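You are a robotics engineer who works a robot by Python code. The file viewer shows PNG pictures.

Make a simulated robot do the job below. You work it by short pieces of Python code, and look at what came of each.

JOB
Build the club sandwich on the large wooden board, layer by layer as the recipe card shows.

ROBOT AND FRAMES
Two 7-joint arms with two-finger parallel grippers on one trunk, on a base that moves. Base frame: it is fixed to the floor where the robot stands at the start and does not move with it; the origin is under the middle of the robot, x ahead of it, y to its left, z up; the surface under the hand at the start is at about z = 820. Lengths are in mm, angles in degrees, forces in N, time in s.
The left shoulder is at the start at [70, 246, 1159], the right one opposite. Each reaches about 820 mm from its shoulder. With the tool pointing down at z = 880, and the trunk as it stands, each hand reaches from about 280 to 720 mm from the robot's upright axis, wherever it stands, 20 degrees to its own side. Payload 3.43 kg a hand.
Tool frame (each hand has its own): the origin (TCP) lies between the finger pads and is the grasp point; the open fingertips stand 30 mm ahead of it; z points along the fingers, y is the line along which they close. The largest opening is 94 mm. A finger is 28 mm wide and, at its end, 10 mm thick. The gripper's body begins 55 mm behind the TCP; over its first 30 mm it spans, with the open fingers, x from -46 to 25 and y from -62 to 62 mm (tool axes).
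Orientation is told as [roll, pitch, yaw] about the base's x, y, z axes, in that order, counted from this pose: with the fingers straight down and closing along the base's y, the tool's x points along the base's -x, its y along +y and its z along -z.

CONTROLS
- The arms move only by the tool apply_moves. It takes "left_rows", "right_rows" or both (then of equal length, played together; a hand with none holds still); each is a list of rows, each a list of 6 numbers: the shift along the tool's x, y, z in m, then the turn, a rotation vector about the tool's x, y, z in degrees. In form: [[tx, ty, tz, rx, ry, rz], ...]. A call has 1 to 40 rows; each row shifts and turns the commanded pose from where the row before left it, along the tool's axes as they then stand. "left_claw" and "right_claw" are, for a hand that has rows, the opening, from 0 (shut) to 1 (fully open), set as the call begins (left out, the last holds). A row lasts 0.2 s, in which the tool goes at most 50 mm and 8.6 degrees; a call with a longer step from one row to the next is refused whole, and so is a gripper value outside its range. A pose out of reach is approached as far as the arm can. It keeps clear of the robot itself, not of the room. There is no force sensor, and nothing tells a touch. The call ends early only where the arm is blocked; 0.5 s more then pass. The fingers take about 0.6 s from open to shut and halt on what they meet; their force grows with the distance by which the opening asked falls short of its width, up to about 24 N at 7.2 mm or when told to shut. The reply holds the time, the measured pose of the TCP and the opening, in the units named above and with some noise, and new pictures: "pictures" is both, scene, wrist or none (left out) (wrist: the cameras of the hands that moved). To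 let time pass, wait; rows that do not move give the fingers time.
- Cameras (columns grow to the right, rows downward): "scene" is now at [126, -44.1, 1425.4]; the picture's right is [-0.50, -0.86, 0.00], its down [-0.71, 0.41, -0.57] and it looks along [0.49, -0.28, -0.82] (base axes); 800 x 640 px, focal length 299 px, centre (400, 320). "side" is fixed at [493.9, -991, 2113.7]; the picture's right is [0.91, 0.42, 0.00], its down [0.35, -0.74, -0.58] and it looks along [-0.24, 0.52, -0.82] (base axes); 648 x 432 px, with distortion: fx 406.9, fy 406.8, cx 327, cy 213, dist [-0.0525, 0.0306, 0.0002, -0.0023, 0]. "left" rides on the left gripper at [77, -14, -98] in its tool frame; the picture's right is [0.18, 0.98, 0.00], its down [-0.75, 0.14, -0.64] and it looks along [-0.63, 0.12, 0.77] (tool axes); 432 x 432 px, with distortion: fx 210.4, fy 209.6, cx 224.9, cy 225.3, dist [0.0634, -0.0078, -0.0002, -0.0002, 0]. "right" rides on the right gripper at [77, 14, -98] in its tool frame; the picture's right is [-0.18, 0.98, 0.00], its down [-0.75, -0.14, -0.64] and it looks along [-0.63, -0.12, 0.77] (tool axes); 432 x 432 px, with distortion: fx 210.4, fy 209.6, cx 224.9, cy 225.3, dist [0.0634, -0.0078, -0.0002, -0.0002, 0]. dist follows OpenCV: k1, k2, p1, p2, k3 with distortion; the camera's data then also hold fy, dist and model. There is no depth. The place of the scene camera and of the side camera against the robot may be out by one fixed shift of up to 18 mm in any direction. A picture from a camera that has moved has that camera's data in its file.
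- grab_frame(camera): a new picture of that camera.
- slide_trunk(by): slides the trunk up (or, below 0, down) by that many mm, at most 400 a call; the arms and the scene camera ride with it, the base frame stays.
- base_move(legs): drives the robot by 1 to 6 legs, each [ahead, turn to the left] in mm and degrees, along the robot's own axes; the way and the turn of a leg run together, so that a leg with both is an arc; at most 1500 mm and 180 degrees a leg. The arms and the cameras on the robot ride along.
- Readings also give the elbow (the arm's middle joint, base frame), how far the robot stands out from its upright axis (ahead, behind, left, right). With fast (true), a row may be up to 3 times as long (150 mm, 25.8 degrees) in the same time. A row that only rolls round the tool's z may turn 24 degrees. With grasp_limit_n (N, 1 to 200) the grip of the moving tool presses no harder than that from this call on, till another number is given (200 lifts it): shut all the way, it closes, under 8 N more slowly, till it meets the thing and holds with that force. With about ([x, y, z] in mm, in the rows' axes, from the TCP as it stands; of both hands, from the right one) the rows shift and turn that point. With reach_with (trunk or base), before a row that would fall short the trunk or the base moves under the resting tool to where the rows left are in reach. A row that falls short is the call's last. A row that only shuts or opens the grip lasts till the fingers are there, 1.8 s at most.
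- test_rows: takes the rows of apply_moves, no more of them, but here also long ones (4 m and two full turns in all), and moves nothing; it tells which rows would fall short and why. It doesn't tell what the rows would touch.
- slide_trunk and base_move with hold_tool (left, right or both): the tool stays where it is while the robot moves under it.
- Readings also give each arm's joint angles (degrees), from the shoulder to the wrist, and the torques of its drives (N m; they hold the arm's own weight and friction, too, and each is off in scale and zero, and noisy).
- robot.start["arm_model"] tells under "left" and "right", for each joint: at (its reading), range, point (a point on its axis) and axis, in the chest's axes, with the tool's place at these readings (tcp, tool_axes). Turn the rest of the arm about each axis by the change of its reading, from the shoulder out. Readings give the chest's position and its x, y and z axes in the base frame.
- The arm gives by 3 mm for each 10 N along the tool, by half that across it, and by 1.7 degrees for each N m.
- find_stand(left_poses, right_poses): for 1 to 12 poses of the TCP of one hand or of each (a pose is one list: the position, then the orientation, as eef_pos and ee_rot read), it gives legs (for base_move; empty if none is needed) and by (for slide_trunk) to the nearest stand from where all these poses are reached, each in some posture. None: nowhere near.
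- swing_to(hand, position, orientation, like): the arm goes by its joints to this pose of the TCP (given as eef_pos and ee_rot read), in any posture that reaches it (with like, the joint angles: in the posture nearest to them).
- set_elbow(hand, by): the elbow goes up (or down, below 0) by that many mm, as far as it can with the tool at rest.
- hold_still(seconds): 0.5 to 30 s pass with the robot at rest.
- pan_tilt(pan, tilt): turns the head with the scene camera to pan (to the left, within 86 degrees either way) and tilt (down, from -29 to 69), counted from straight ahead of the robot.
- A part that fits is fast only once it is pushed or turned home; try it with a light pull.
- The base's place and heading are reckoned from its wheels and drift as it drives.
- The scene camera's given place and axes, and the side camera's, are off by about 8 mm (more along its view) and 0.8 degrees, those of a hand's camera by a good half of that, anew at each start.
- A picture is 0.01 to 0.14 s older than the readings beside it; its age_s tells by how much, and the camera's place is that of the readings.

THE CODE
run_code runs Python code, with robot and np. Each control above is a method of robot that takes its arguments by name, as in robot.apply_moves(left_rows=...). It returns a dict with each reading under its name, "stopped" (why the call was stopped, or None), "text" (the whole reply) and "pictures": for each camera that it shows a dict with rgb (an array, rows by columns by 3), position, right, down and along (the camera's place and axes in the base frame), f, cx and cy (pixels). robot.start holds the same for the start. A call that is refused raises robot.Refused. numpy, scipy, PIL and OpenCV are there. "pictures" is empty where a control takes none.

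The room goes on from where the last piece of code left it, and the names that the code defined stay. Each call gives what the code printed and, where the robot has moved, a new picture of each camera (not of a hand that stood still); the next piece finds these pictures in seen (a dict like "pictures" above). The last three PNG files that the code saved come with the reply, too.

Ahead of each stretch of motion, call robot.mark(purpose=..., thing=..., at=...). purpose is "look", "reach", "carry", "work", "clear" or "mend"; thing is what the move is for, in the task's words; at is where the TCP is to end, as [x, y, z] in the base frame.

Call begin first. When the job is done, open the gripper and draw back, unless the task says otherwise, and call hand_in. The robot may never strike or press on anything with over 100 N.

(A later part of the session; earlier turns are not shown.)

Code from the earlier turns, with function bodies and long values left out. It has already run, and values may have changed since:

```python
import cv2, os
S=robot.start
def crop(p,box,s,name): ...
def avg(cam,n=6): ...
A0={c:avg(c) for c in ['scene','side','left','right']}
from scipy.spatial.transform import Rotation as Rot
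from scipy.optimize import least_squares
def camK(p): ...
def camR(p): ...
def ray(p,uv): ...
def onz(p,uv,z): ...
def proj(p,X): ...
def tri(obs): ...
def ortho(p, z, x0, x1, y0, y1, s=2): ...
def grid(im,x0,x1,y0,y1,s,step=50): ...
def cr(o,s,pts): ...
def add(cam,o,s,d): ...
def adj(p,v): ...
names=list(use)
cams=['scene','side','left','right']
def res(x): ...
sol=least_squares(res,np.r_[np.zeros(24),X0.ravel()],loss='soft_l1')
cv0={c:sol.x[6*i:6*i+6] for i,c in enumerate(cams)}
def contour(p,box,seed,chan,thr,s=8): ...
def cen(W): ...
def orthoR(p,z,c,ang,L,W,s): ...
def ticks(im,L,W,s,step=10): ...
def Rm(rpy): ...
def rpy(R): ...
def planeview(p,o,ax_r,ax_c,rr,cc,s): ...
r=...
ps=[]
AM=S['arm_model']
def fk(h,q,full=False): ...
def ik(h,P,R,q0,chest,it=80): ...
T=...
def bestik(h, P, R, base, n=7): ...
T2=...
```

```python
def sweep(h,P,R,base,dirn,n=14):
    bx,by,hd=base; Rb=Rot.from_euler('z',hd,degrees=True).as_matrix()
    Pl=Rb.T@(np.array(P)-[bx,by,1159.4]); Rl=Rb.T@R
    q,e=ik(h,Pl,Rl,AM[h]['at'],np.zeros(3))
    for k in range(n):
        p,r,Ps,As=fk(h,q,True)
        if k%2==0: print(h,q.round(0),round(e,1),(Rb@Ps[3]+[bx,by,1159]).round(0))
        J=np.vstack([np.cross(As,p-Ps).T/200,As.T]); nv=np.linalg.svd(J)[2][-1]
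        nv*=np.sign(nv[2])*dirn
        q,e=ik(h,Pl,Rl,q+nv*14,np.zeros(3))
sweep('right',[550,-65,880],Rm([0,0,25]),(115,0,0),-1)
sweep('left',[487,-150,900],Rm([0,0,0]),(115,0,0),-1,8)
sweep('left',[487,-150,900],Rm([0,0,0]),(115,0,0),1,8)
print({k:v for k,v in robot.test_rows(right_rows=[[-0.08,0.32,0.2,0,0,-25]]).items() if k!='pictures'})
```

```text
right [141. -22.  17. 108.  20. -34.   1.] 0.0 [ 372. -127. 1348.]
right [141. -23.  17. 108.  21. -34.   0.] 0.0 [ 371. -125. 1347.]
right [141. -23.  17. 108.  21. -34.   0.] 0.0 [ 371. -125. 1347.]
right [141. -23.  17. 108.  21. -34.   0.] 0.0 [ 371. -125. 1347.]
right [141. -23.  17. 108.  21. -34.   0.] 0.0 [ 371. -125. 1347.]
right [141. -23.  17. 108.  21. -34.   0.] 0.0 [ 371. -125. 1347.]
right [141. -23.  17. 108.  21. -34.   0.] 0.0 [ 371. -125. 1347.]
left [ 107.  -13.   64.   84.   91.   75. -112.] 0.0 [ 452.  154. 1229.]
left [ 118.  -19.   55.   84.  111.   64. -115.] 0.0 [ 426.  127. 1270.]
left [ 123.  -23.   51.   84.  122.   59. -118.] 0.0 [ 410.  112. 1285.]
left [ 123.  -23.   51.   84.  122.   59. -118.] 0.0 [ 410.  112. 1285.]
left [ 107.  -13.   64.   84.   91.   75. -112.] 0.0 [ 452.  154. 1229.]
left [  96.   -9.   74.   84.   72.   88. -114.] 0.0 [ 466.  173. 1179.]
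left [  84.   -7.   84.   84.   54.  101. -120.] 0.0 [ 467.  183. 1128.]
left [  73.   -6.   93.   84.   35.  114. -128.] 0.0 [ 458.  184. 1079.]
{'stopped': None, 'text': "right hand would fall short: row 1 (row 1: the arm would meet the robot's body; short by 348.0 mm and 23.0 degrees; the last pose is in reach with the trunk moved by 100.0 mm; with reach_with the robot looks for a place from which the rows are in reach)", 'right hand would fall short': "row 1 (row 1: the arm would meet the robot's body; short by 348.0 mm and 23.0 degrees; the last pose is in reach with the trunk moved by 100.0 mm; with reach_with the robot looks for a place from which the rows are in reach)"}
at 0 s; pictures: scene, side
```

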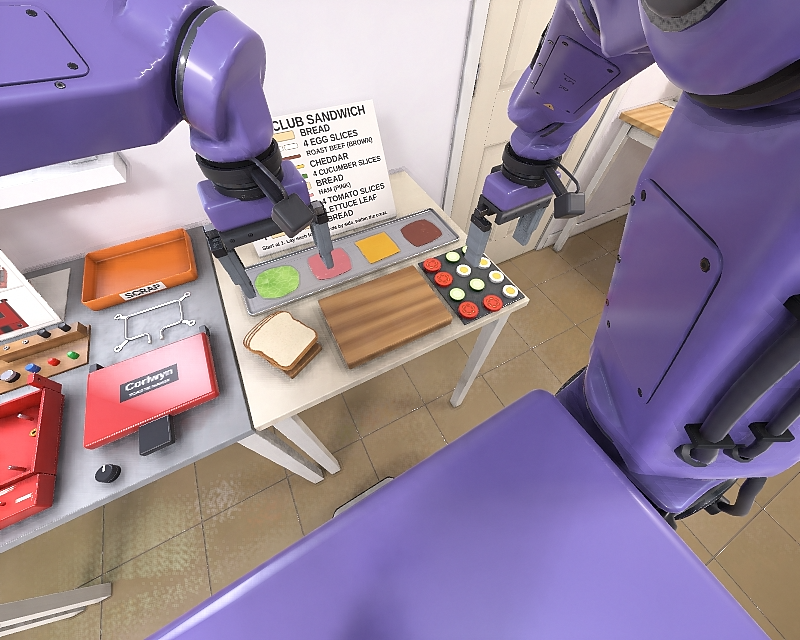

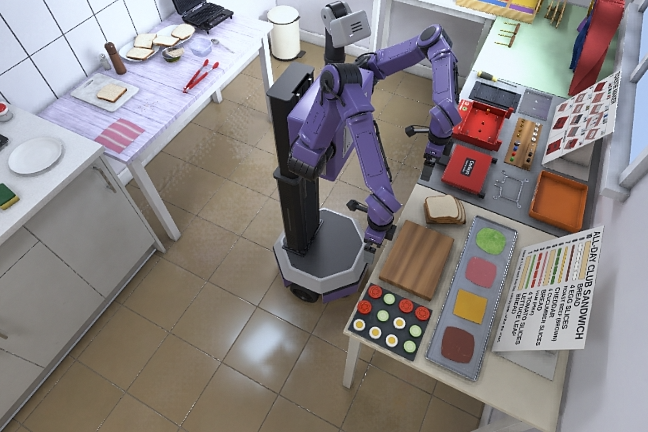

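```python
sweep('right',[550,-65,880],Rm([0,0,25]),(115,0,0),1,20)
print()
sweep('right',[474,-386,1090],Rm([0,0,0]),(115,0,0),1,26)
print()
sweep('right',[702,-471,850],Rm([0,0,0]),(115,0,0),1,20)
print()
sweep('right',[396,-413,852],Rm([0,0,45]),(115,0,0),1,20)
print()
sweep('right',[487,-220,900],Rm([0,0,-45]),(115,0,0),1,20)
```

```text
right [141. -22.  17. 108.  20. -34.   1.] 0.0 [ 372. -127. 1348.]
right [138. -14.  22. 108.  -1. -34.  17.] 0.0 [ 391. -164. 1348.]
right [134.  -6.  27. 108. -20. -37.  33.] 0.0 [ 409. -204. 1340.]
right [129.   4.  33. 108. -38. -44.  49.] 0.0 [ 427. -250. 1321.]
right [120.  15.  43. 108. -52. -56.  61.] 0.0 [ 442. -300. 1284.]
right [109.  24.  56. 108. -61. -71.  71.] 0.0 [ 450. -342. 1231.]
right [ 94.  30.  71. 108. -66. -86.  77.] 0.0 [ 449. -369. 1170.]
right [  79.   33.   87.  108.  -70. -102.   82.] 0.0 [ 439. -379. 1108.]
right [  64.   32.  103.  108.  -72. -117.   87.] 0.0 [ 422. -375. 1049.]
right [  49.   27.  119.  108.  -73. -134.   92.] 0.0 [ 398. -355.  993.]

right [169. -17. -35. 125.  43. -69. -28.] 0.0 [ 261. -176. 1431.]
right [170. -17. -35. 125.  42. -68. -28.] 0.0 [ 259. -178. 1432.]
right [170. -17. -35. 125.  42. -68. -28.] 0.0 [ 259. -178. 1432.]
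right [170. -17. -35. 125.  42. -68. -28.] 0.0 [ 259. -178. 1432.]
right [170. -17. -35. 125.  42. -68. -28.] 0.0 [ 259. -178. 1432.]
right [170. -17. -35. 125.  42. -68. -28.] 0.0 [ 259. -178. 1432.]
right [170. -17. -35. 125.  42. -68. -28.] 0.0 [ 259. -178. 1432.]
right [170. -17. -35. 125.  42. -68. -28.] 0.0 [ 259. -178. 1432.]
right [170. -17. -35. 125.  42. -68. -28.] 0.0 [ 259. -178. 1432.]
right [170. -17. -35. 125.  42. -68. -28.] 0.0 [ 259. -178. 1432.]
right [170. -17. -35. 125.  42. -68. -28.] 0.0 [ 259. -178. 1432.]
right [170. -17. -35. 125.  42. -68. -28.] 0.0 [ 259. -178. 1432.]
right [170. -17. -35. 125.  42. -68. -28.] 0.0 [ 259. -178. 1432.]

right [107.  11. -27.  57.  46. -63. -19.] 0.2 [ 463. -313. 1215.]
right [110.  19. -14.  57.  25. -61. -11.] 0.0 [ 451. -346. 1224.]
right [111.  27.   0.  57.   4. -61.  -2.] 0.0 [ 436. -378. 1223.]
right [109.  36.  15.  57. -15. -64.   8.] 0.0 [ 421. -409. 1212.]
right [105.  44.  33.  57. -32. -70.  17.] 0.0 [ 405. -434. 1192.]
right [ 97.  50.  52.  57. -45. -78.  23.] 0.0 [ 391. -451. 1166.]
right [ 86.  53.  74.  57. -56. -86.  28.] 0.0 [ 381. -460. 1137.]
right [ 74.  54.  95.  57. -66. -94.  32.] 0.0 [ 373. -462. 1108.]
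right [  62.   52.  117.   57.  -75. -102.   34.] 0.0 [ 369. -457. 1078.]
right [  52.   46.  139.   57.  -85. -112.   36.] 0.0 [ 368. -443. 1046.]

right [148.  20. -32. 136.  19.  -8. -97.] 0.0 [ 349. -362. 1370.]
right [149.  23. -32. 136.  -2.  -8. -78.] 0.0 [ 341. -372. 1370.]
right [151.  25. -32. 136. -22.  -8. -59.] 0.0 [ 332. -382. 1370.]
right [151.  25. -32. 136. -22.  -8. -59.] 0.0 [ 332. -382. 1370.]
right [151.  25. -32. 136. -22.  -8. -59.] 0.0 [ 332. -382. 1370.]
right [151.  25. -32. 136. -22.  -8. -59.] 0.0 [ 332. -382. 1370.]
right [151.  25. -32. 136. -22.  -8. -59.] 0.0 [ 332. -382. 1370.]
right [151.  25. -32. 136. -22.  -8. -59.] 0.0 [ 332. -382. 1370.]
right [151.  25. -32. 136. -22.  -8. -59.] 0.0 [ 332. -382. 1370.]
right [151.  25. -32. 136. -22.  -8. -59.] 0.0 [ 332. -382. 1370.]

right [151. -23.  -2. 132.  59. -31.  15.] 0.0 [ 340. -134. 1379.]
right [151. -13.   1. 132.  38. -25.  29.] 0.0 [ 346. -178. 1392.]
right [151.  -6.   3. 132.  17. -22.  45.] 0.0 [ 350. -213. 1396.]
right [150.   0.   5. 132.  -3. -22.  63.] 0.0 [ 353. -245. 1397.]
right [150.   7.   7. 132. -23. -24.  81.] 0.0 [ 355. -280. 1393.]
right [148.  17.  10. 132. -41. -30.  99.] 0.0 [ 357. -323. 1381.]
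right [145.  29.  15. 132. -55. -42. 114.] 0.0 [ 355. -380. 1353.]
right [139.  44.  24. 132. -64. -57. 124.] 0.0 [ 349. -438. 1304.]
right [127.  56.  37. 132. -68. -73. 131.] 0.0 [ 339. -477. 1246.]
right [111.  64.  54. 132. -70. -85. 135.] 0.0 [ 329. -496. 1197.]
at 0 s; pictures: none, as the robot has not moved
```

```python
robot.mark(purpose='reach',thing='bread',at=[534,-64,1140])
r=robot.base_move(legs=[[115,0]])
print(r['text'])
last=r
```

```text
t: 1.9
left_eef_pos: [531.7, -64.2, 1139.5]
left_ee_rot: [0.0, -0.1, 0.0]
left_grip_width: 94.1
left_joint angles: [130.4, 6.0, 74.4, 86.3, 99.3, 101.8, -139.1]
left_joint torques: [10.49, 4.6, 8.25, -6.09, -0.07, 0.01, 0.07]
left_elbow: [413.3, 249.1, 1340.8]
right_eef_pos: [470.8, -386.6, 1090.9]
right_ee_rot: [0.0, 0.0, 0.0]
right_grip_width: 94.0
right_joint angles: [169.6, -17.6, -35.3, 125.3, 42.9, -68.7, -28.1]
right_joint torques: [8.14, -2.02, -1.33, -6.37, 0.08, 0.12, 0.06]
right_elbow: [258.4, -175.9, 1432.4]
trunk travel left (down, up): [-739.0, 101.0]
robot x, y, heading: [119.0, 2.2, -0.1]
stands out: [478.0, 272.0, 313.0, 448.0]
chest position: [113.5, 1.8, 1158.5]
chest axes: [[1.0, -0.0016, 0.0009], [0.0016, 1.0, 0.0001], [-0.0009, -0.0001, 1.0]]
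head pan, tilt: [-30.1, 55.5]
at 2 s; pictures: scene, right, left, side
```

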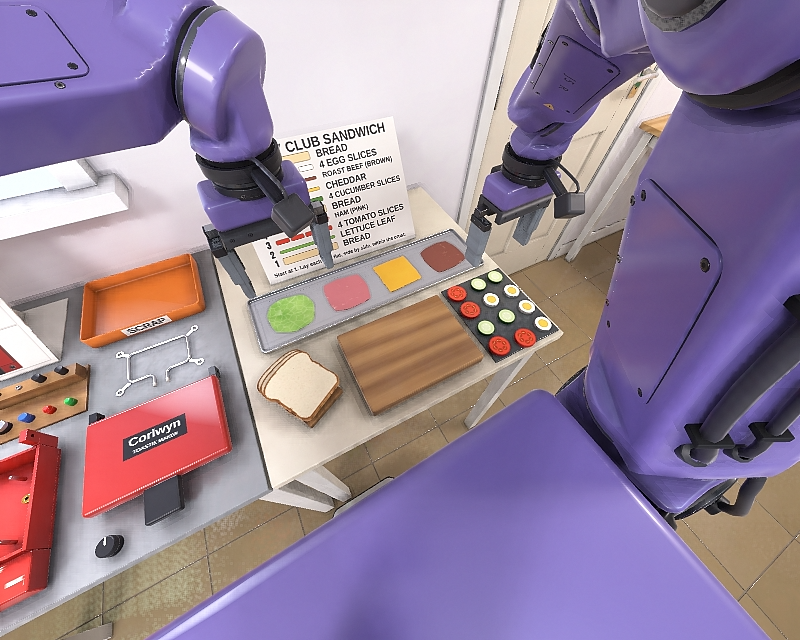

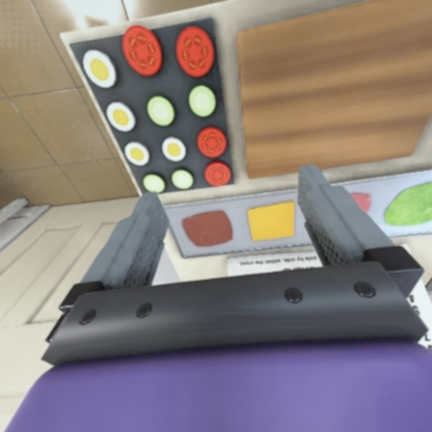

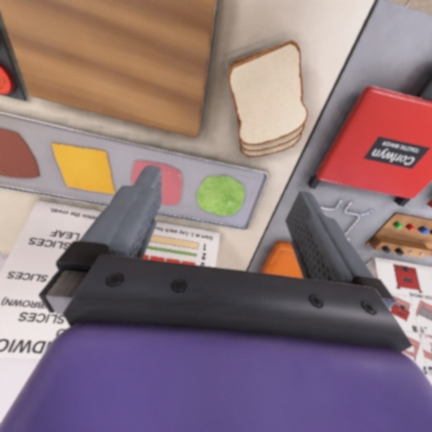

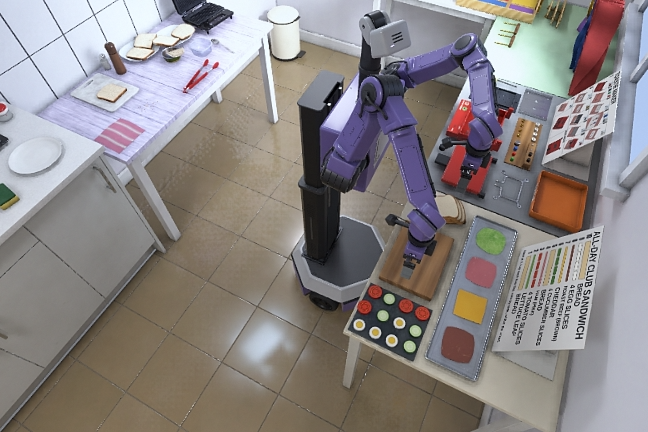

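```python
A1={c:avg(c) for c in ['scene','side','left','right']}
for h in ['left','right']:
    R=Rm(last[h+'_ee_rot']); o=np.array(last[h+'_eef_pos'])
    print(h,((A1[h]['position']-o)@R).round(1))
W={k:X for k,X in zip(names,sol.x[24:].reshape(-1,3))}
W['c4']=np.array([562.,-545,828.2]); W['e3']=np.array([505.,-547,828.5])
CV={c:cv0[c].copy() for c in cams}
def patch(p,c,half,s):
    return orthoR(p,c[2],c,0,half,half,s).astype(np.float32)
def blob(p,c,kind,half=24,s=4):
    im=patch(p,c,half,s)
    if kind=='e': f=(im[...,0]+im[...,1])/2-im[...,2]
    elif kind=='c': f=im[...,1]*0.5+im[...,0]*0.5
    elif kind=='t': f=im[...,0]-im[...,1]
    f=cv2.GaussianBlur(f,(0,0),2); n=f.shape[0]//2
    ins=np.median(f[n-16:n+16,n-16:n+16])
    out=np.percentile(f,25)
    m=(f>(ins+out)/2).astype(np.uint8)
    _,l=cv2.connectedComponents(m)
    if l[n,n]==0: return None
    m=(l==l[n,n]).astype(np.uint8)
    ct=max(cv2.findContours(m,cv2.RETR_EXTERNAL,cv2.CHAIN_APPROX_NONE)[0],key=len)[:,0,:].astype(float)
    Aa=np.c_[2*ct,np.ones(len(ct))]; so=np.linalg.lstsq(Aa,(ct**2).sum(1),rcond=None)[0]
    rad=np.sqrt(so[2]+so[0]**2+so[1]**2); rms=np.std(np.linalg.norm(ct-so[:2],axis=1))/s
    X=np.array([c[0]+half-so[1]/s,c[1]+half-so[0]/s,c[2]])
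    return X,rad/s,rms
def edgefit(p,a,b,chan,w=6,t0=0.15,t1=0.85,n=25):
    # find the edge near segment a-b (3D, level); returns point & direction
    a=np.array(a);b=np.array(b); d=(b-a)/np.linalg.norm(b-a); nn=np.array([-d[1],d[0],0])
    ts=np.linspace(t0,t1,n); os_=np.arange(-w,w+0.01,0.25)
    X=a+ts[:,None,None]*(b-a)+os_[None,:,None]*nn
    uv=proj(p,X.reshape(-1,3)).reshape(n,-1,2).astype(np.float32)
    H,Wd=p['rgb'].shape[:2]
    ok=((uv[...,0]>1)&(uv[...,0]<Wd-2)&(uv[...,1]>1)&(uv[...,1]<H-2)).all(1)
    if ok.sum()<6: return None
    f=chan(cv2.remap(p['rgb'].astype(np.float32),uv[...,0],uv[...,1],cv2.INTER_CUBIC))
    g=np.abs(np.gradient(cv2.GaussianBlur(f,(15,1),2.5),axis=1))
    o=os_[g.argmax(1)]; st=g.max(1); ok&=st>0.5*np.percentile(st[ok],80)
    s_=least_squares(lambda x:(x[0]+x[1]*ts[ok]-o[ok]),[np.median(o[ok]),0],loss='cauchy',f_scale=0.4)
    return a+s_.x[0]*nn,b+(s_.x[0]+s_.x[1])*nn,np.median(abs(s_.fun)),ok.sum()
def inter(l1,l2):
    d1=l1[1]-l1[0];d2=l2[1]-l2[0]
    t=np.linalg.solve(np.c_[d1[:2],-d2[:2]],(l2[0]-l1[0])[:2]); return l1[0]+t[0]*d1
views=[]
def inview(p,X,m=4):
    uv=proj(p,X); H,Wd=p['rgb'].shape[:2]
    return (np.array(X)-p['position'])@p['along']>20 and m<uv[0]<Wd-m and m<uv[1]<H-m
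def addview(cam,p,grp=1,skip=(),verbose=True):
    q=adj(p,CV[cam]); ob={}
    for k in ['c1','c2','c3','c4','e1','e2','e3','e4']:
        if k in skip or not inview(q,W[k],12): continue
        b=blob(q,W[k],k[0])
        if b is None: continue
        if b[2]<0.7 and abs(b[1]-{'c':17.5,'e':10.5}[k[0]])<2.5: ob[k]=proj(q,b[0])
    if 'ch' not in skip:
        ks=['chFL','chFR','chNR','chNL']; ch=lambda i:i[...,0]*.5+i[...,1]*.5-i[...,2]
        ls=[edgefit(q,W[ks[i]],W[ks[(i+1)%4]],ch,w=9) for i in range(4)]
        for i in range(4):
            if ls[i] and ls[i-1] and max(ls[i][2],ls[i-1][2])<0.5 and min(ls[i][3],ls[i-1][3])>14:
                X=inter(ls[i],ls[i-1])
                if np.linalg.norm(X-W[ks[i]])<9: ob[ks[i]]=proj(q,X)
    v=dict(cam=cam,p=p,ob=ob,grp=grp); views.append(v)
    if verbose: print(cam,grp,{k:(onz(q,uv,W[k][2])-W[k])[:2].round(1).tolist() for k,uv in ob.items()})
    return v
for c in cams: addview(c,A0[c],0)
for c in ['scene','left','right']: addview(c,A1[c],1)
crop(A1['left'],(0,0,330,260),4,'a.png')
crop(A1['right'],(50,0,432,260),3.5,'b.png')
crop(A1['scene'],(240,200,570,440),4,'c.png')
```

```text
left [ 76.9 -14.9 -97.4]
right [ 78.8  14.9 -95. ]
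scene 0 {'c1': [-0.3, -0.2], 'c2': [-0.2, -0.8], 'e1': [-0.6, -0.5], 'e2': [-0.4, -0.5], 'e3': [-1.6, -0.4], 'e4': [-0.7, 0.1]}
side 0 {'c1': [0.2, -0.1], 'c2': [0.5, -0.3], 'c3': [1.0, -0.2], 'c4': [1.2, 3.3], 'e1': [0.1, 0.0], 'e2': [0.6, -0.2], 'e3': [-0.3, 0.0], 'e4': [0.5, 0.1]}
left 0 {}
right 0 {'c1': [1.1, -0.1], 'c2': [1.3, -0.7], 'e1': [0.8, -0.1], 'e2': [1.0, -0.3], 'e4': [1.0, -0.2]}
scene 1 {'c1': [-2.4, 0.1], 'c2': [-2.2, -0.8], 'c3': [-2.0, -0.1], 'c4': [-1.8, 3.4], 'e1': [-2.7, -0.6], 'e2': [-2.6, -0.3], 'e3': [-3.1, 0.1], 'e4': [-2.6, 0.3]}
left 1 {'chFL': [1.2, -3.1], 'chFR': [-0.0, -1.7], 'chNR': [0.1, -3.1], 'chNL': [0.6, -1.3]}
right 1 {'c1': [-2.5, 0.7], 'c2': [-2.2, 0.2], 'c3': [-2.3, 0.6], 'c4': [-2.2, 4.3], 'e1': [-2.4, 0.9], 'e2': [-2.2, 0.8], 'e3': [-3.4, 1.2], 'e4': [-2.5, 0.9]}
at 2 s; pictures: a.png, b.png, c.png
```

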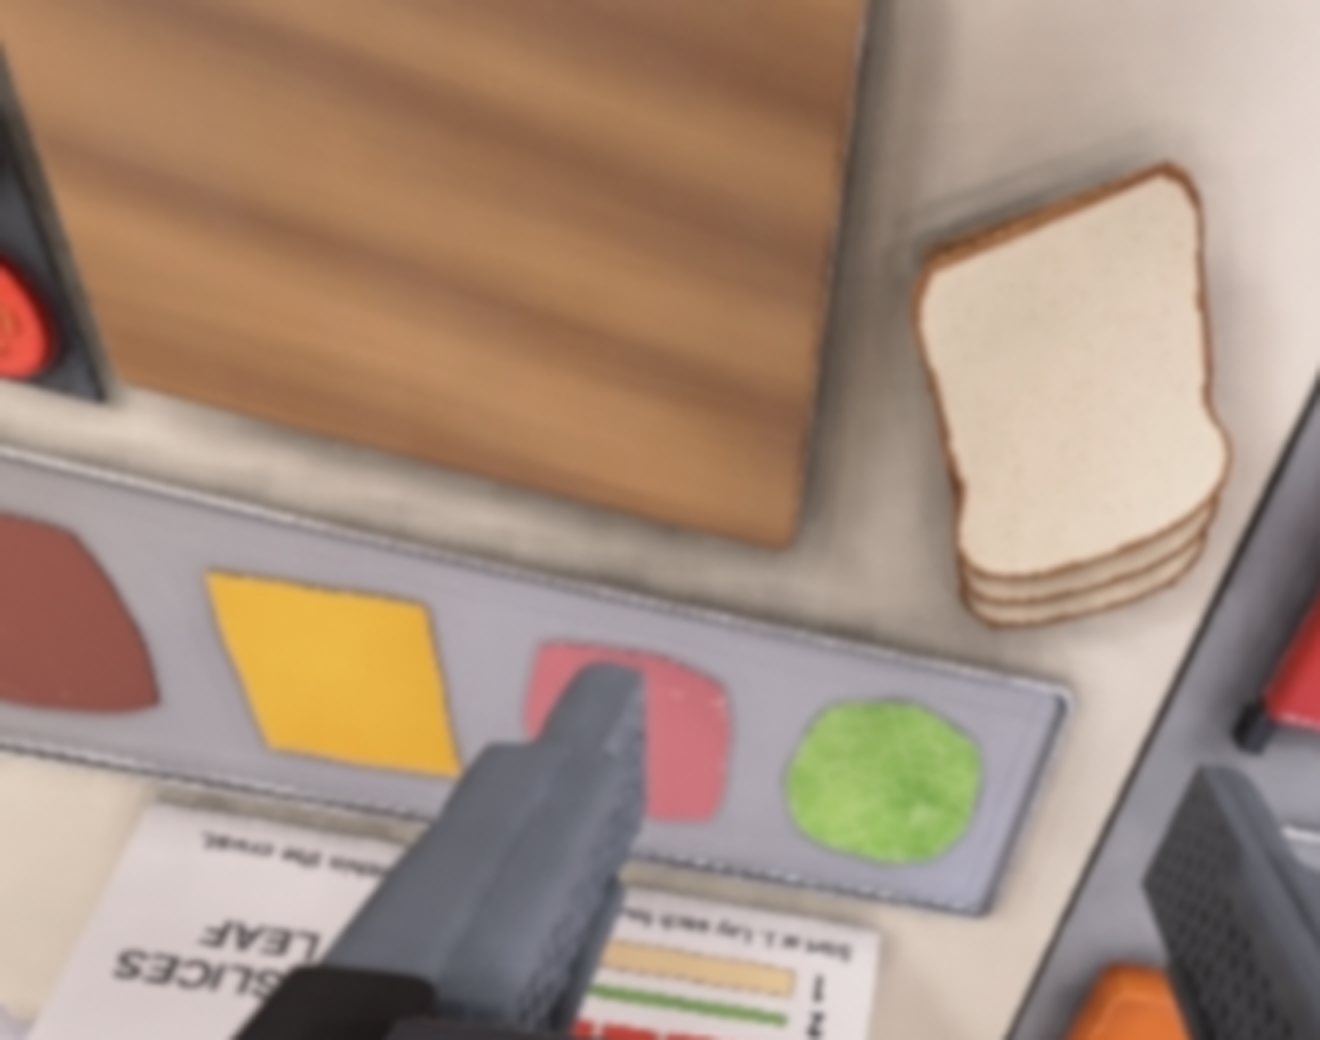

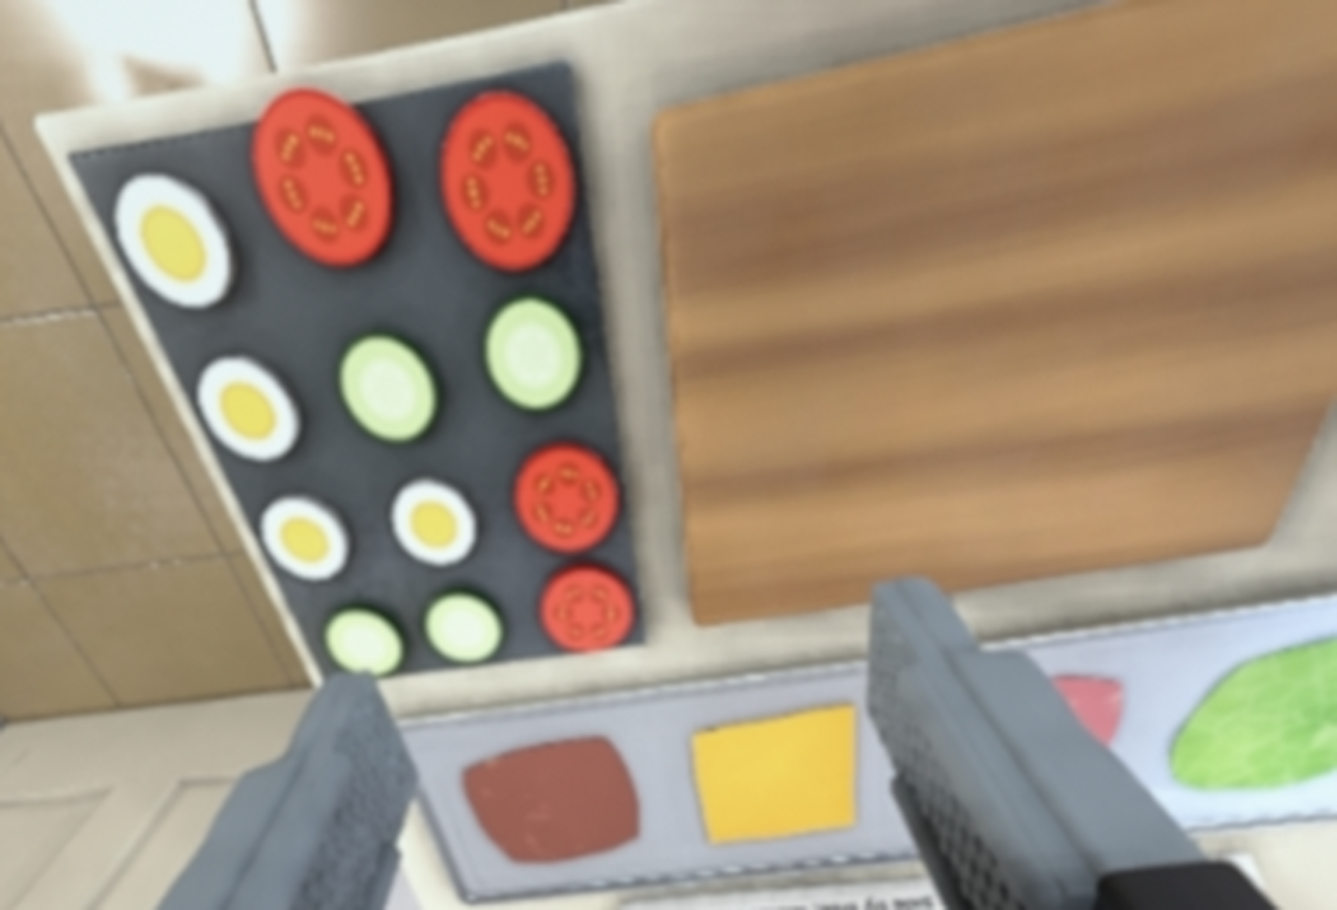

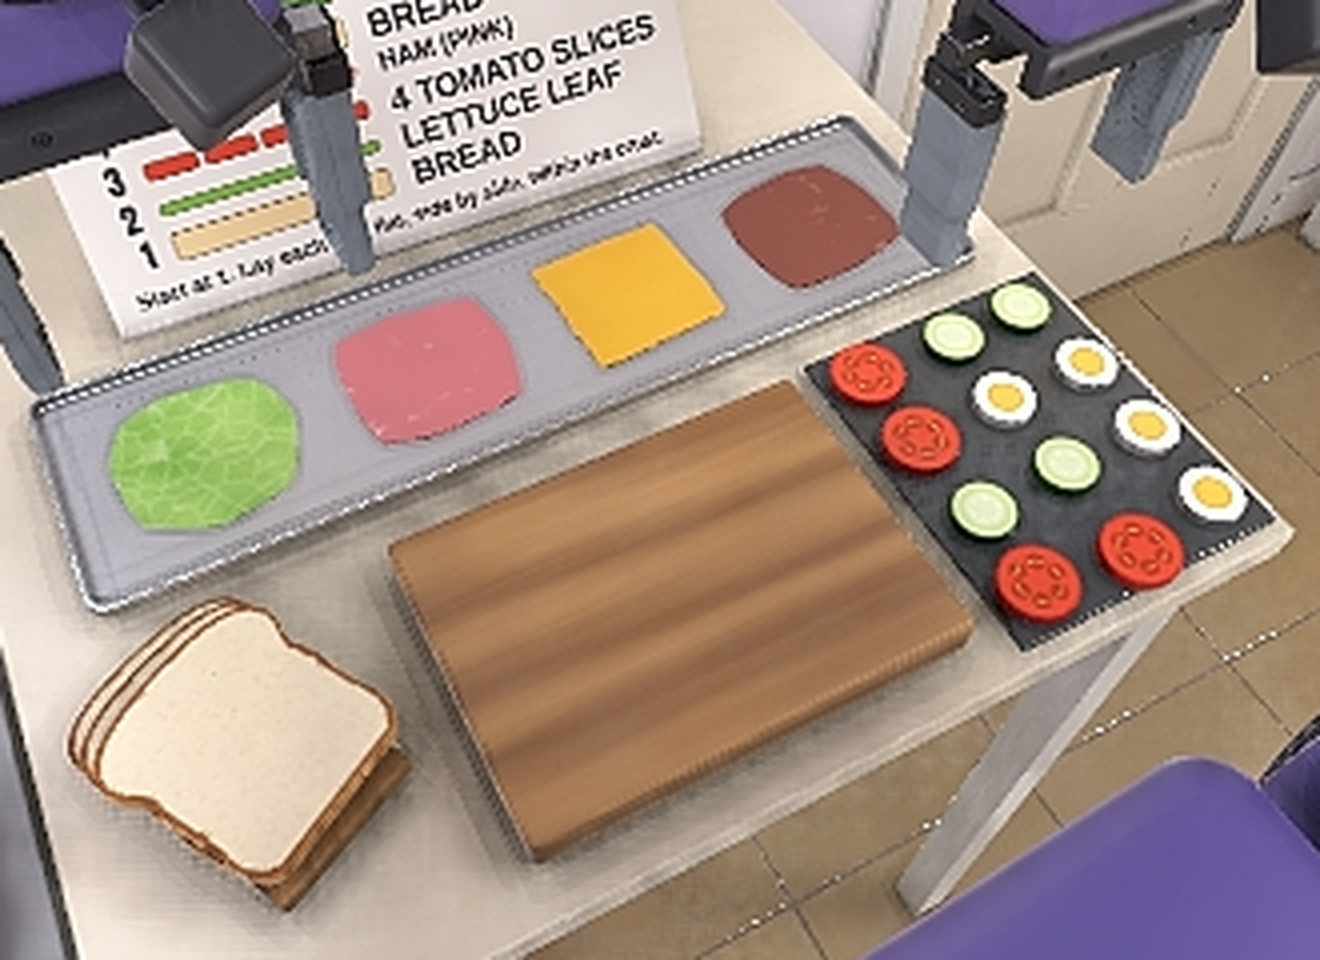

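```python
from scipy.spatial.transform import Slerp
import json
cmd={'left':(np.array([532.0,-64.0,1139.0]),Rm([0,0,0])),'right':(np.array([471.5,-386.3,1090.3]),Rm([0,0,0]))}
LOG=[]
def pose(p,yaw=0,pitch=0,roll=0): return (np.array(p,float),Rm([roll,pitch,yaw]))
def dense(start,wps,blend=25):
    # polyline with rounded corners; orientation runs along the whole length between way points
    P=[start[0]]+[w[0] for w in wps]; Rs=Rot.from_matrix([start[1]]+[w[1] for w in wps])
    n=len(P); ts=[];Q=[]
    def seg(a,b,ta,tb,m=30):
        for k in np.linspace(0,1,m,endpoint=False): Q.append(a+(b-a)*k); ts.append(ta+(tb-ta)*k)
    cur=P[0];tc=0
    for i in range(1,n-1):
        l1=np.linalg.norm(P[i]-P[i-1]);l2=np.linalg.norm(P[i+1]-P[i])
        bl=blend[i-1] if np.ndim(blend) else blend
        f1=min(.5,bl/max(l1,1e-6));f2=min(.5,bl/max(l2,1e-6))
        a=P[i]+(P[i-1]-P[i])*f1;b=P[i]+(P[i+1]-P[i])*f2
        seg(cur,a,tc,i-f1)
        for k in np.linspace(0,1,20,endpoint=False):
            Q.append((1-k)**2*a+2*k*(1-k)*P[i]+k*k*b); ts.append((1-k)**2*(i-f1)+2*k*(1-k)*i+k*k*(i+f2))
        cur=b;tc=i+f2
    seg(cur,P[-1],tc,n-1); Q.append(P[-1]); ts.append(n-1)
    return np.array(Q),np.array(ts),Slerp(np.arange(n),Rs)
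def prof(n):
    w=np.ones(n)
    if n>=3: w[0]=.55; w[-1]=.4
    if n>=5: w[1]=.9; w[-2]=.75
    return np.cumsum(w)/w.sum(),w.sum()
def plan(start,wps,v=40,wv=7.5,blend=25,n=None):
    Q,ts,sl=dense(start,wps,blend); Rs=sl(ts)
    c=np.maximum(np.linalg.norm(np.diff(Q,axis=0),axis=1)/v,np.degrees((Rs[:-1].inv()*Rs[1:]).magnitude())/wv)+1e-9
    cum=np.r_[0,np.cumsum(c)]
    if n is None:
        n=1
        while prof(n)[1]<cum[-1]: n+=1
    f=prof(n)[0]*cum[-1]
    Pp=np.c_[[np.interp(f,cum,Q[:,k]) for k in range(3)]].T
    Rr=sl(np.clip(np.interp(f,cum,ts),0,ts[-1])).as_matrix()
    return list(zip(Pp,Rr))
def torows(start,poses):
    rows=[];p,R=start
    for p2,R2 in poses:
        rows.append([float(x) for x in np.r_[R.T@(p2-p)/1000,Rot.from_matrix(R.T@R2).as_rotvec(degrees=True)]]); p,R=p2,R2
    return rows
def report(r,hs=('left','right')):
    for h in hs:
        e=np.array(r[h+'_eef_pos'])-cmd[h][0]
        er=Rot.from_matrix(Rm(r[h+'_ee_rot'])@cmd[h][1].T).as_rotvec(degrees=True)
        print(h,r[h+'_eef_pos'],r[h+'_ee_rot'],'w',r[h+'_grip_width'],'err',e.round(1),er.round(1),'q',np.round(r[h+'_joint angles']).astype(int).tolist(),'tau',r[h+'_joint torques'])
    print('t',r['t'],'stopped',r['stopped'],'chest',r['chest position'])
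def play(ps,claw={},test=False,**kw):
    global last
    n=max(len(v) for v in ps.values()); a={}
    for h,v in ps.items():
        v=list(v)+[v[-1]]*(n-len(v)); a[h+'_rows']=torows(cmd[h],v)
    if test:
        t=robot.test_rows(**a)['text']; print(n,'rows:',t); return t
    for h,w in claw.items():
        if w is not None: a[h+'_claw']=float(np.clip(w/94.,0,1))
    r=robot.apply_moves(**a,**kw); last=r; LOG.append({k:v for k,v in r.items() if k!='pictures'})
    for h,v in ps.items(): cmd[h]=v[-1]
    report(r,list(ps))
    if r['stopped'] or 'short' in r['text']: print('!!!',r['text']); raise RuntimeError('stopped')
    return r
def go(left=None,right=None,lw=None,rw=None,v=40,wv=7.5,blend=25,test=False,sync=True,**kw):
    w={h:x for h,x in (('left',left),('right',right)) if x is not None}
    ps={h:plan(cmd[h],x,v,wv,blend) for h,x in w.items()}
    if sync:
        n=max(len(x) for x in ps.values()); ps={h:plan(cmd[h],x,v,wv,blend,n) for h,x in w.items()}
    return play(ps,{'left':lw,'right':rw},test,**kw)
def uvec(a): a=np.radians(a); return np.array([np.cos(a),np.sin(a),0]),np.array([-np.sin(a),np.cos(a),0])
def bpose(c,ang,ztcp,half=76,du=-4):
    u,v=uvec(ang); o=np.array([c[0],c[1],ztcp])+du*u
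    return pose(o+half*v,ang),pose(o-half*v,ang)
pl,pr=bpose((505,-2),27.5,955)
print(pl[0],pr[0])
go(left=[pl],test=True)
go(left=[pl],right=[pr],test=True)
go(left=[pl],right=[pose([530,-330,1000],10),pr],test=True,blend=100)
```

```text
[466.35906206  63.56582887 955.        ] [536.54485127 -71.25981777 955.        ]
8 rows: every row is in reach
11 rows: right hand would fall short: row 2, 3, 4, 5, 6, 7, 8 (row 2: the arm would meet the robot's body; short by 33.0 mm and 3.0 degrees; the last pose is in reach with the trunk moved by -450.0 mm; with reach_with the robot looks for a place from which the rows are in reach)
11 rows: every row is in reach
at 2 s; pictures: scene, side
```

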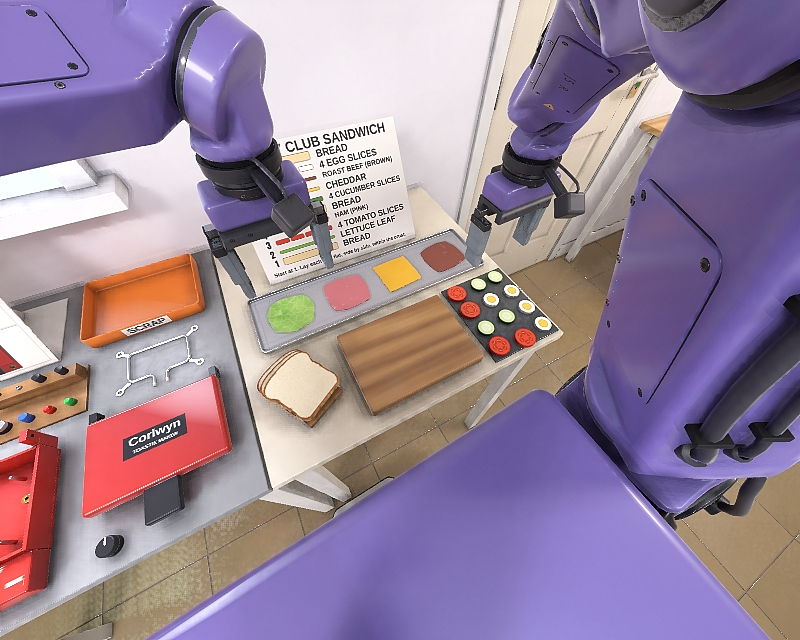

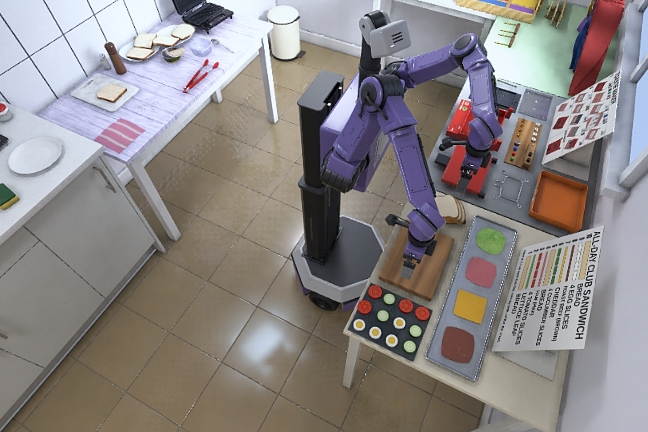

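```python
robot.mark(purpose='reach',thing='bread',at=[466,64,955])
r=go(left=[pl],right=[pose([530,-320,985],10)],lw=22,rw=22)
A2={c:avg(c) for c in ['scene','left','right']}
def camoff(h,p):
    return ((p['position']-cmd[h][0])@cmd[h][1]).round(1)
for h in ['left','right']: print(h,camoff(h,A2[h]), ((A2[h]['position']-last[h+'_eef_pos'])@cmd[h][1]).round(1),last[h+'_elbow'])
for c in ['scene','left','right']: addview(c,A2[c],1)
crop(A2['left'],(0,0,432,300),3,'a.png')
crop(A2['right'],(0,0,432,300),3,'b.png')
```

```text
left [468.0, 63.6, 953.9] [-0.1, -0.1, 27.6] w 22.3 err [ 1.6  0.  -1.1] [-0.  -0.1  0.1] q [121, 30, 60, 126, 84, 76, -87] tau [9.74, 0.23, 8.81, -3.33, 0.1, 0.15, 0.01]
right [529.5, -320.4, 985.7] [0.0, 0.0, 10.0] w 22.4 err [-0.5 -0.4  0.7] [0. 0. 0.] q [156, -13, -19, 122, 42, -48, -33] tau [11.2, -1.43, -1.3, -5.34, 0.12, 0.13, 0.08]
t 4.1 stopped None chest [114.3, 0.7, 1159.2]
left [ 76.4 -13.4 -98.1] [ 77.9 -12.7 -99.2] [420.4, 367.1, 1283.7]
right [ 77.8  13.3 -95. ] [ 77.2  13.6 -94.3] [324.3, -192.2, 1405.1]
scene 1 {'c1': [-2.0, -0.2], 'c2': [-1.7, -0.9], 'c3': [-1.6, -0.3], 'c4': [-1.4, 3.4], 'e1': [-2.2, -0.7], 'e2': [-2.1, -0.4], 'e3': [-2.7, 0.1], 'e4': [-2.1, 0.2]}
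left 1 {}
right 1 {'c1': [-2.5, -0.7], 'c2': [-2.3, -1.5], 'c3': [-2.0, -1.3], 'c4': [-1.7, 2.3], 'e4': [-2.3, -0.7]}
at 4 s; pictures: scene, right, left, side, a.png, b.png
```

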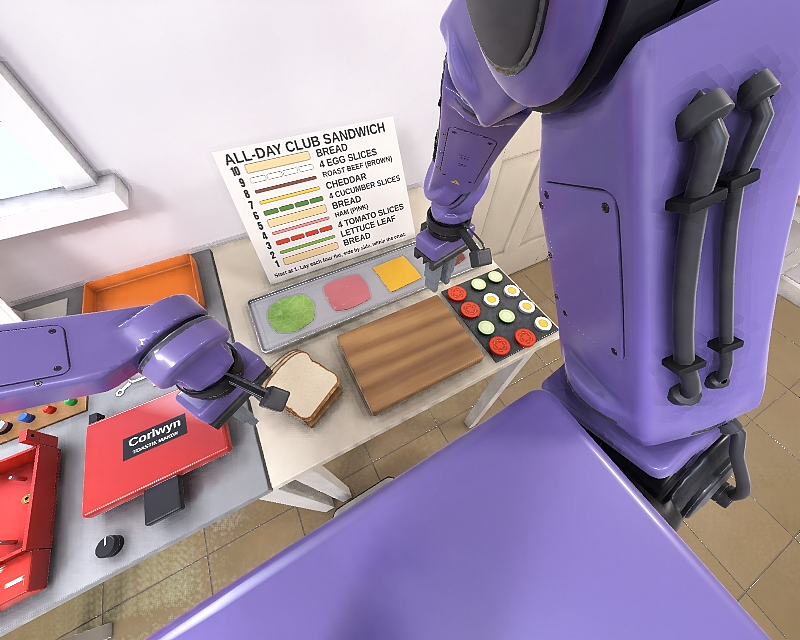

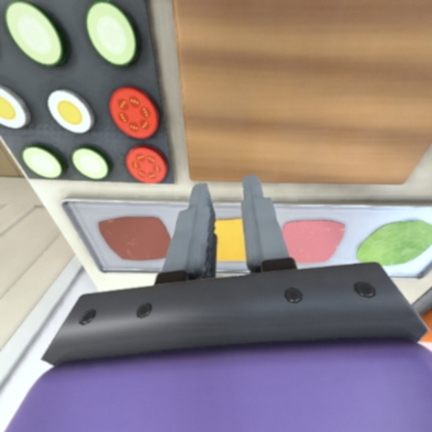

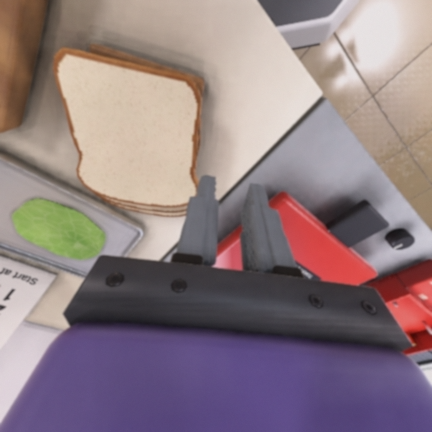

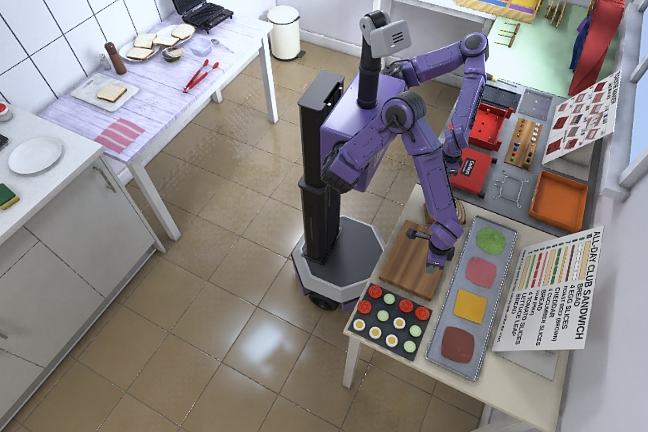

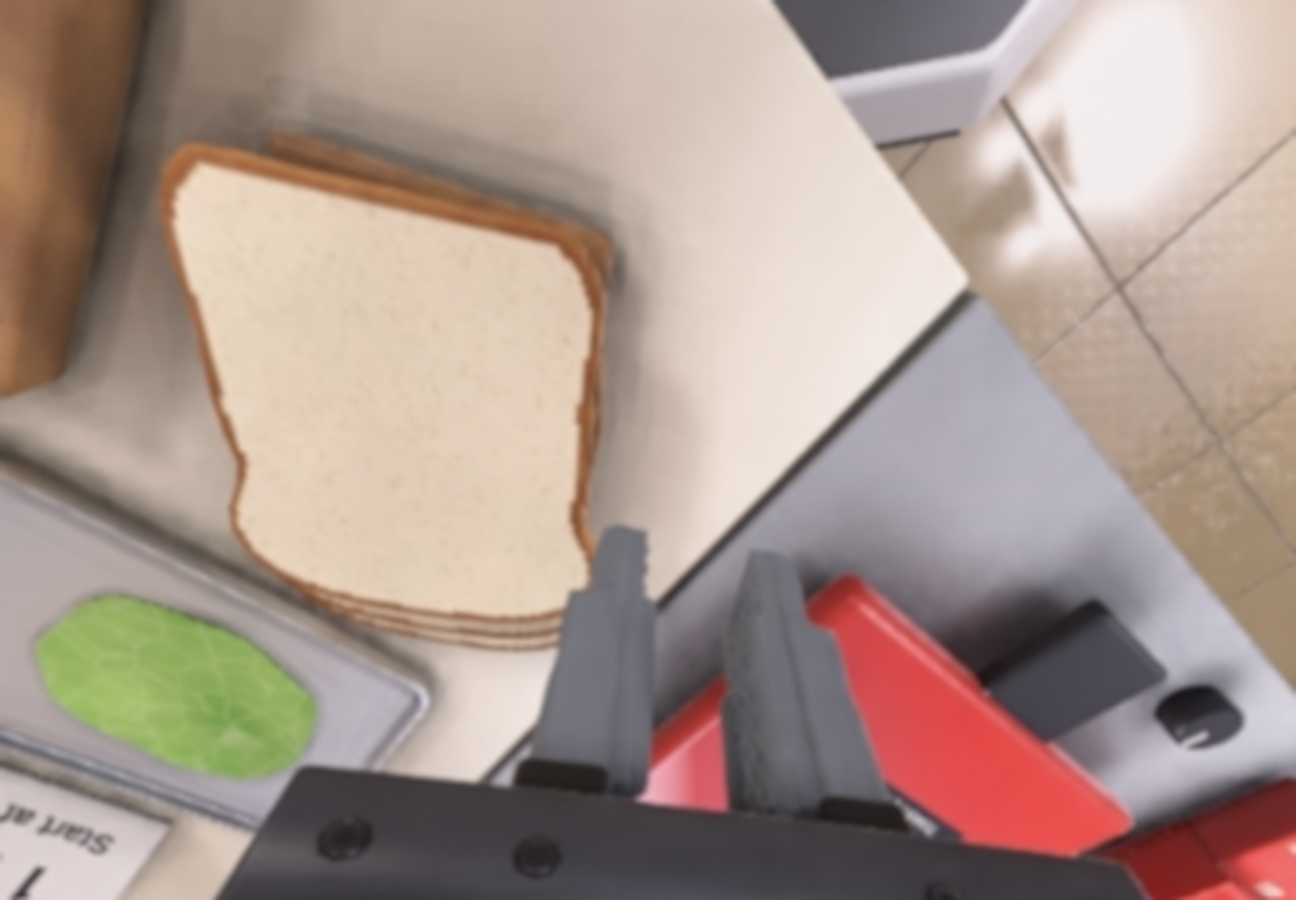

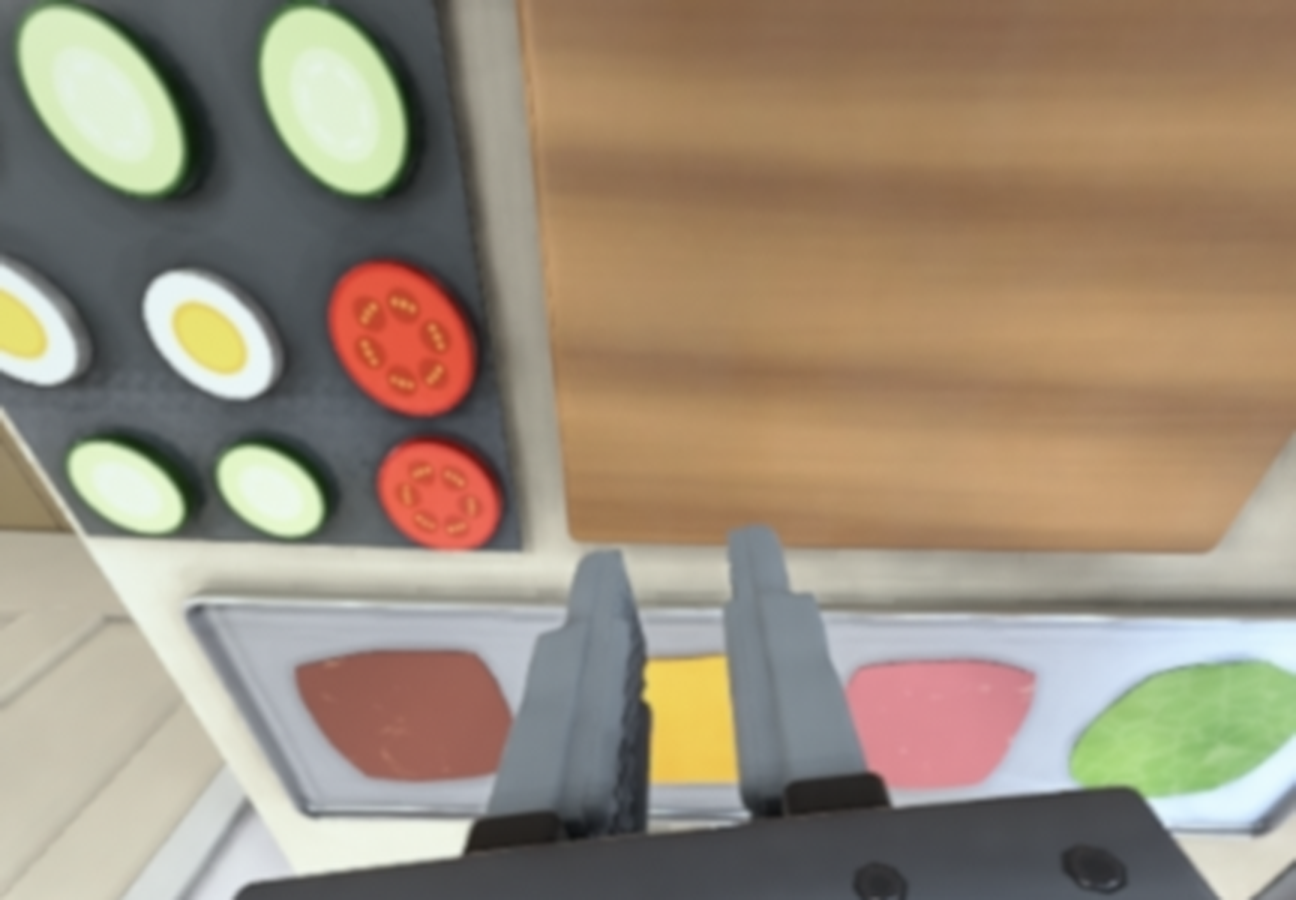

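```python
t=go(right=[pr],test=True)
if 'every row' in t:
    robot.mark(purpose='reach',thing='bread',at=pr[0].round().tolist())
    r=go(right=[pr])
    print(r['right_elbow'])
    A3={c:avg(c) for c in ['scene','left','right']}
    for h in ['left','right']: print(h,camoff(h,A3[h]), ((A3[h]['position']-last[h+'_eef_pos'])@cmd[h][1]).round(1),last[h+'_elbow'])
    crop(A3['right'],(0,0,432,300),3,'b.png')
crop(A2['scene'],(205,110,425,290),5,'a.png')
```

```text
8 rows: every row is in reach
right [536.8, -69.7, 954.5] [0.1, 0.3, 27.5] w 22.4 err [ 0.3  1.6 -0.5] [-0.   0.3 -0. ] q [152, -11, 24, 113, 8, -43, 13] tau [10.87, 5.17, 1.56, -5.89, 0.08, -0.01, 0.06]
t 6.1 stopped None chest [114.3, 1.2, 1159.2]
[339.2, -176.8, 1397.0]
left [ 76.2 -13.3 -98.3] [ 77.9 -12.6 -99.1] [419.5, 366.0, 1285.2]
right [ 75.5  16.  -98.4] [ 76.4  14.8 -98.9] [339.2, -176.8, 1397.0]
at 6 s; pictures: scene, right, side, b.png, a.png
```

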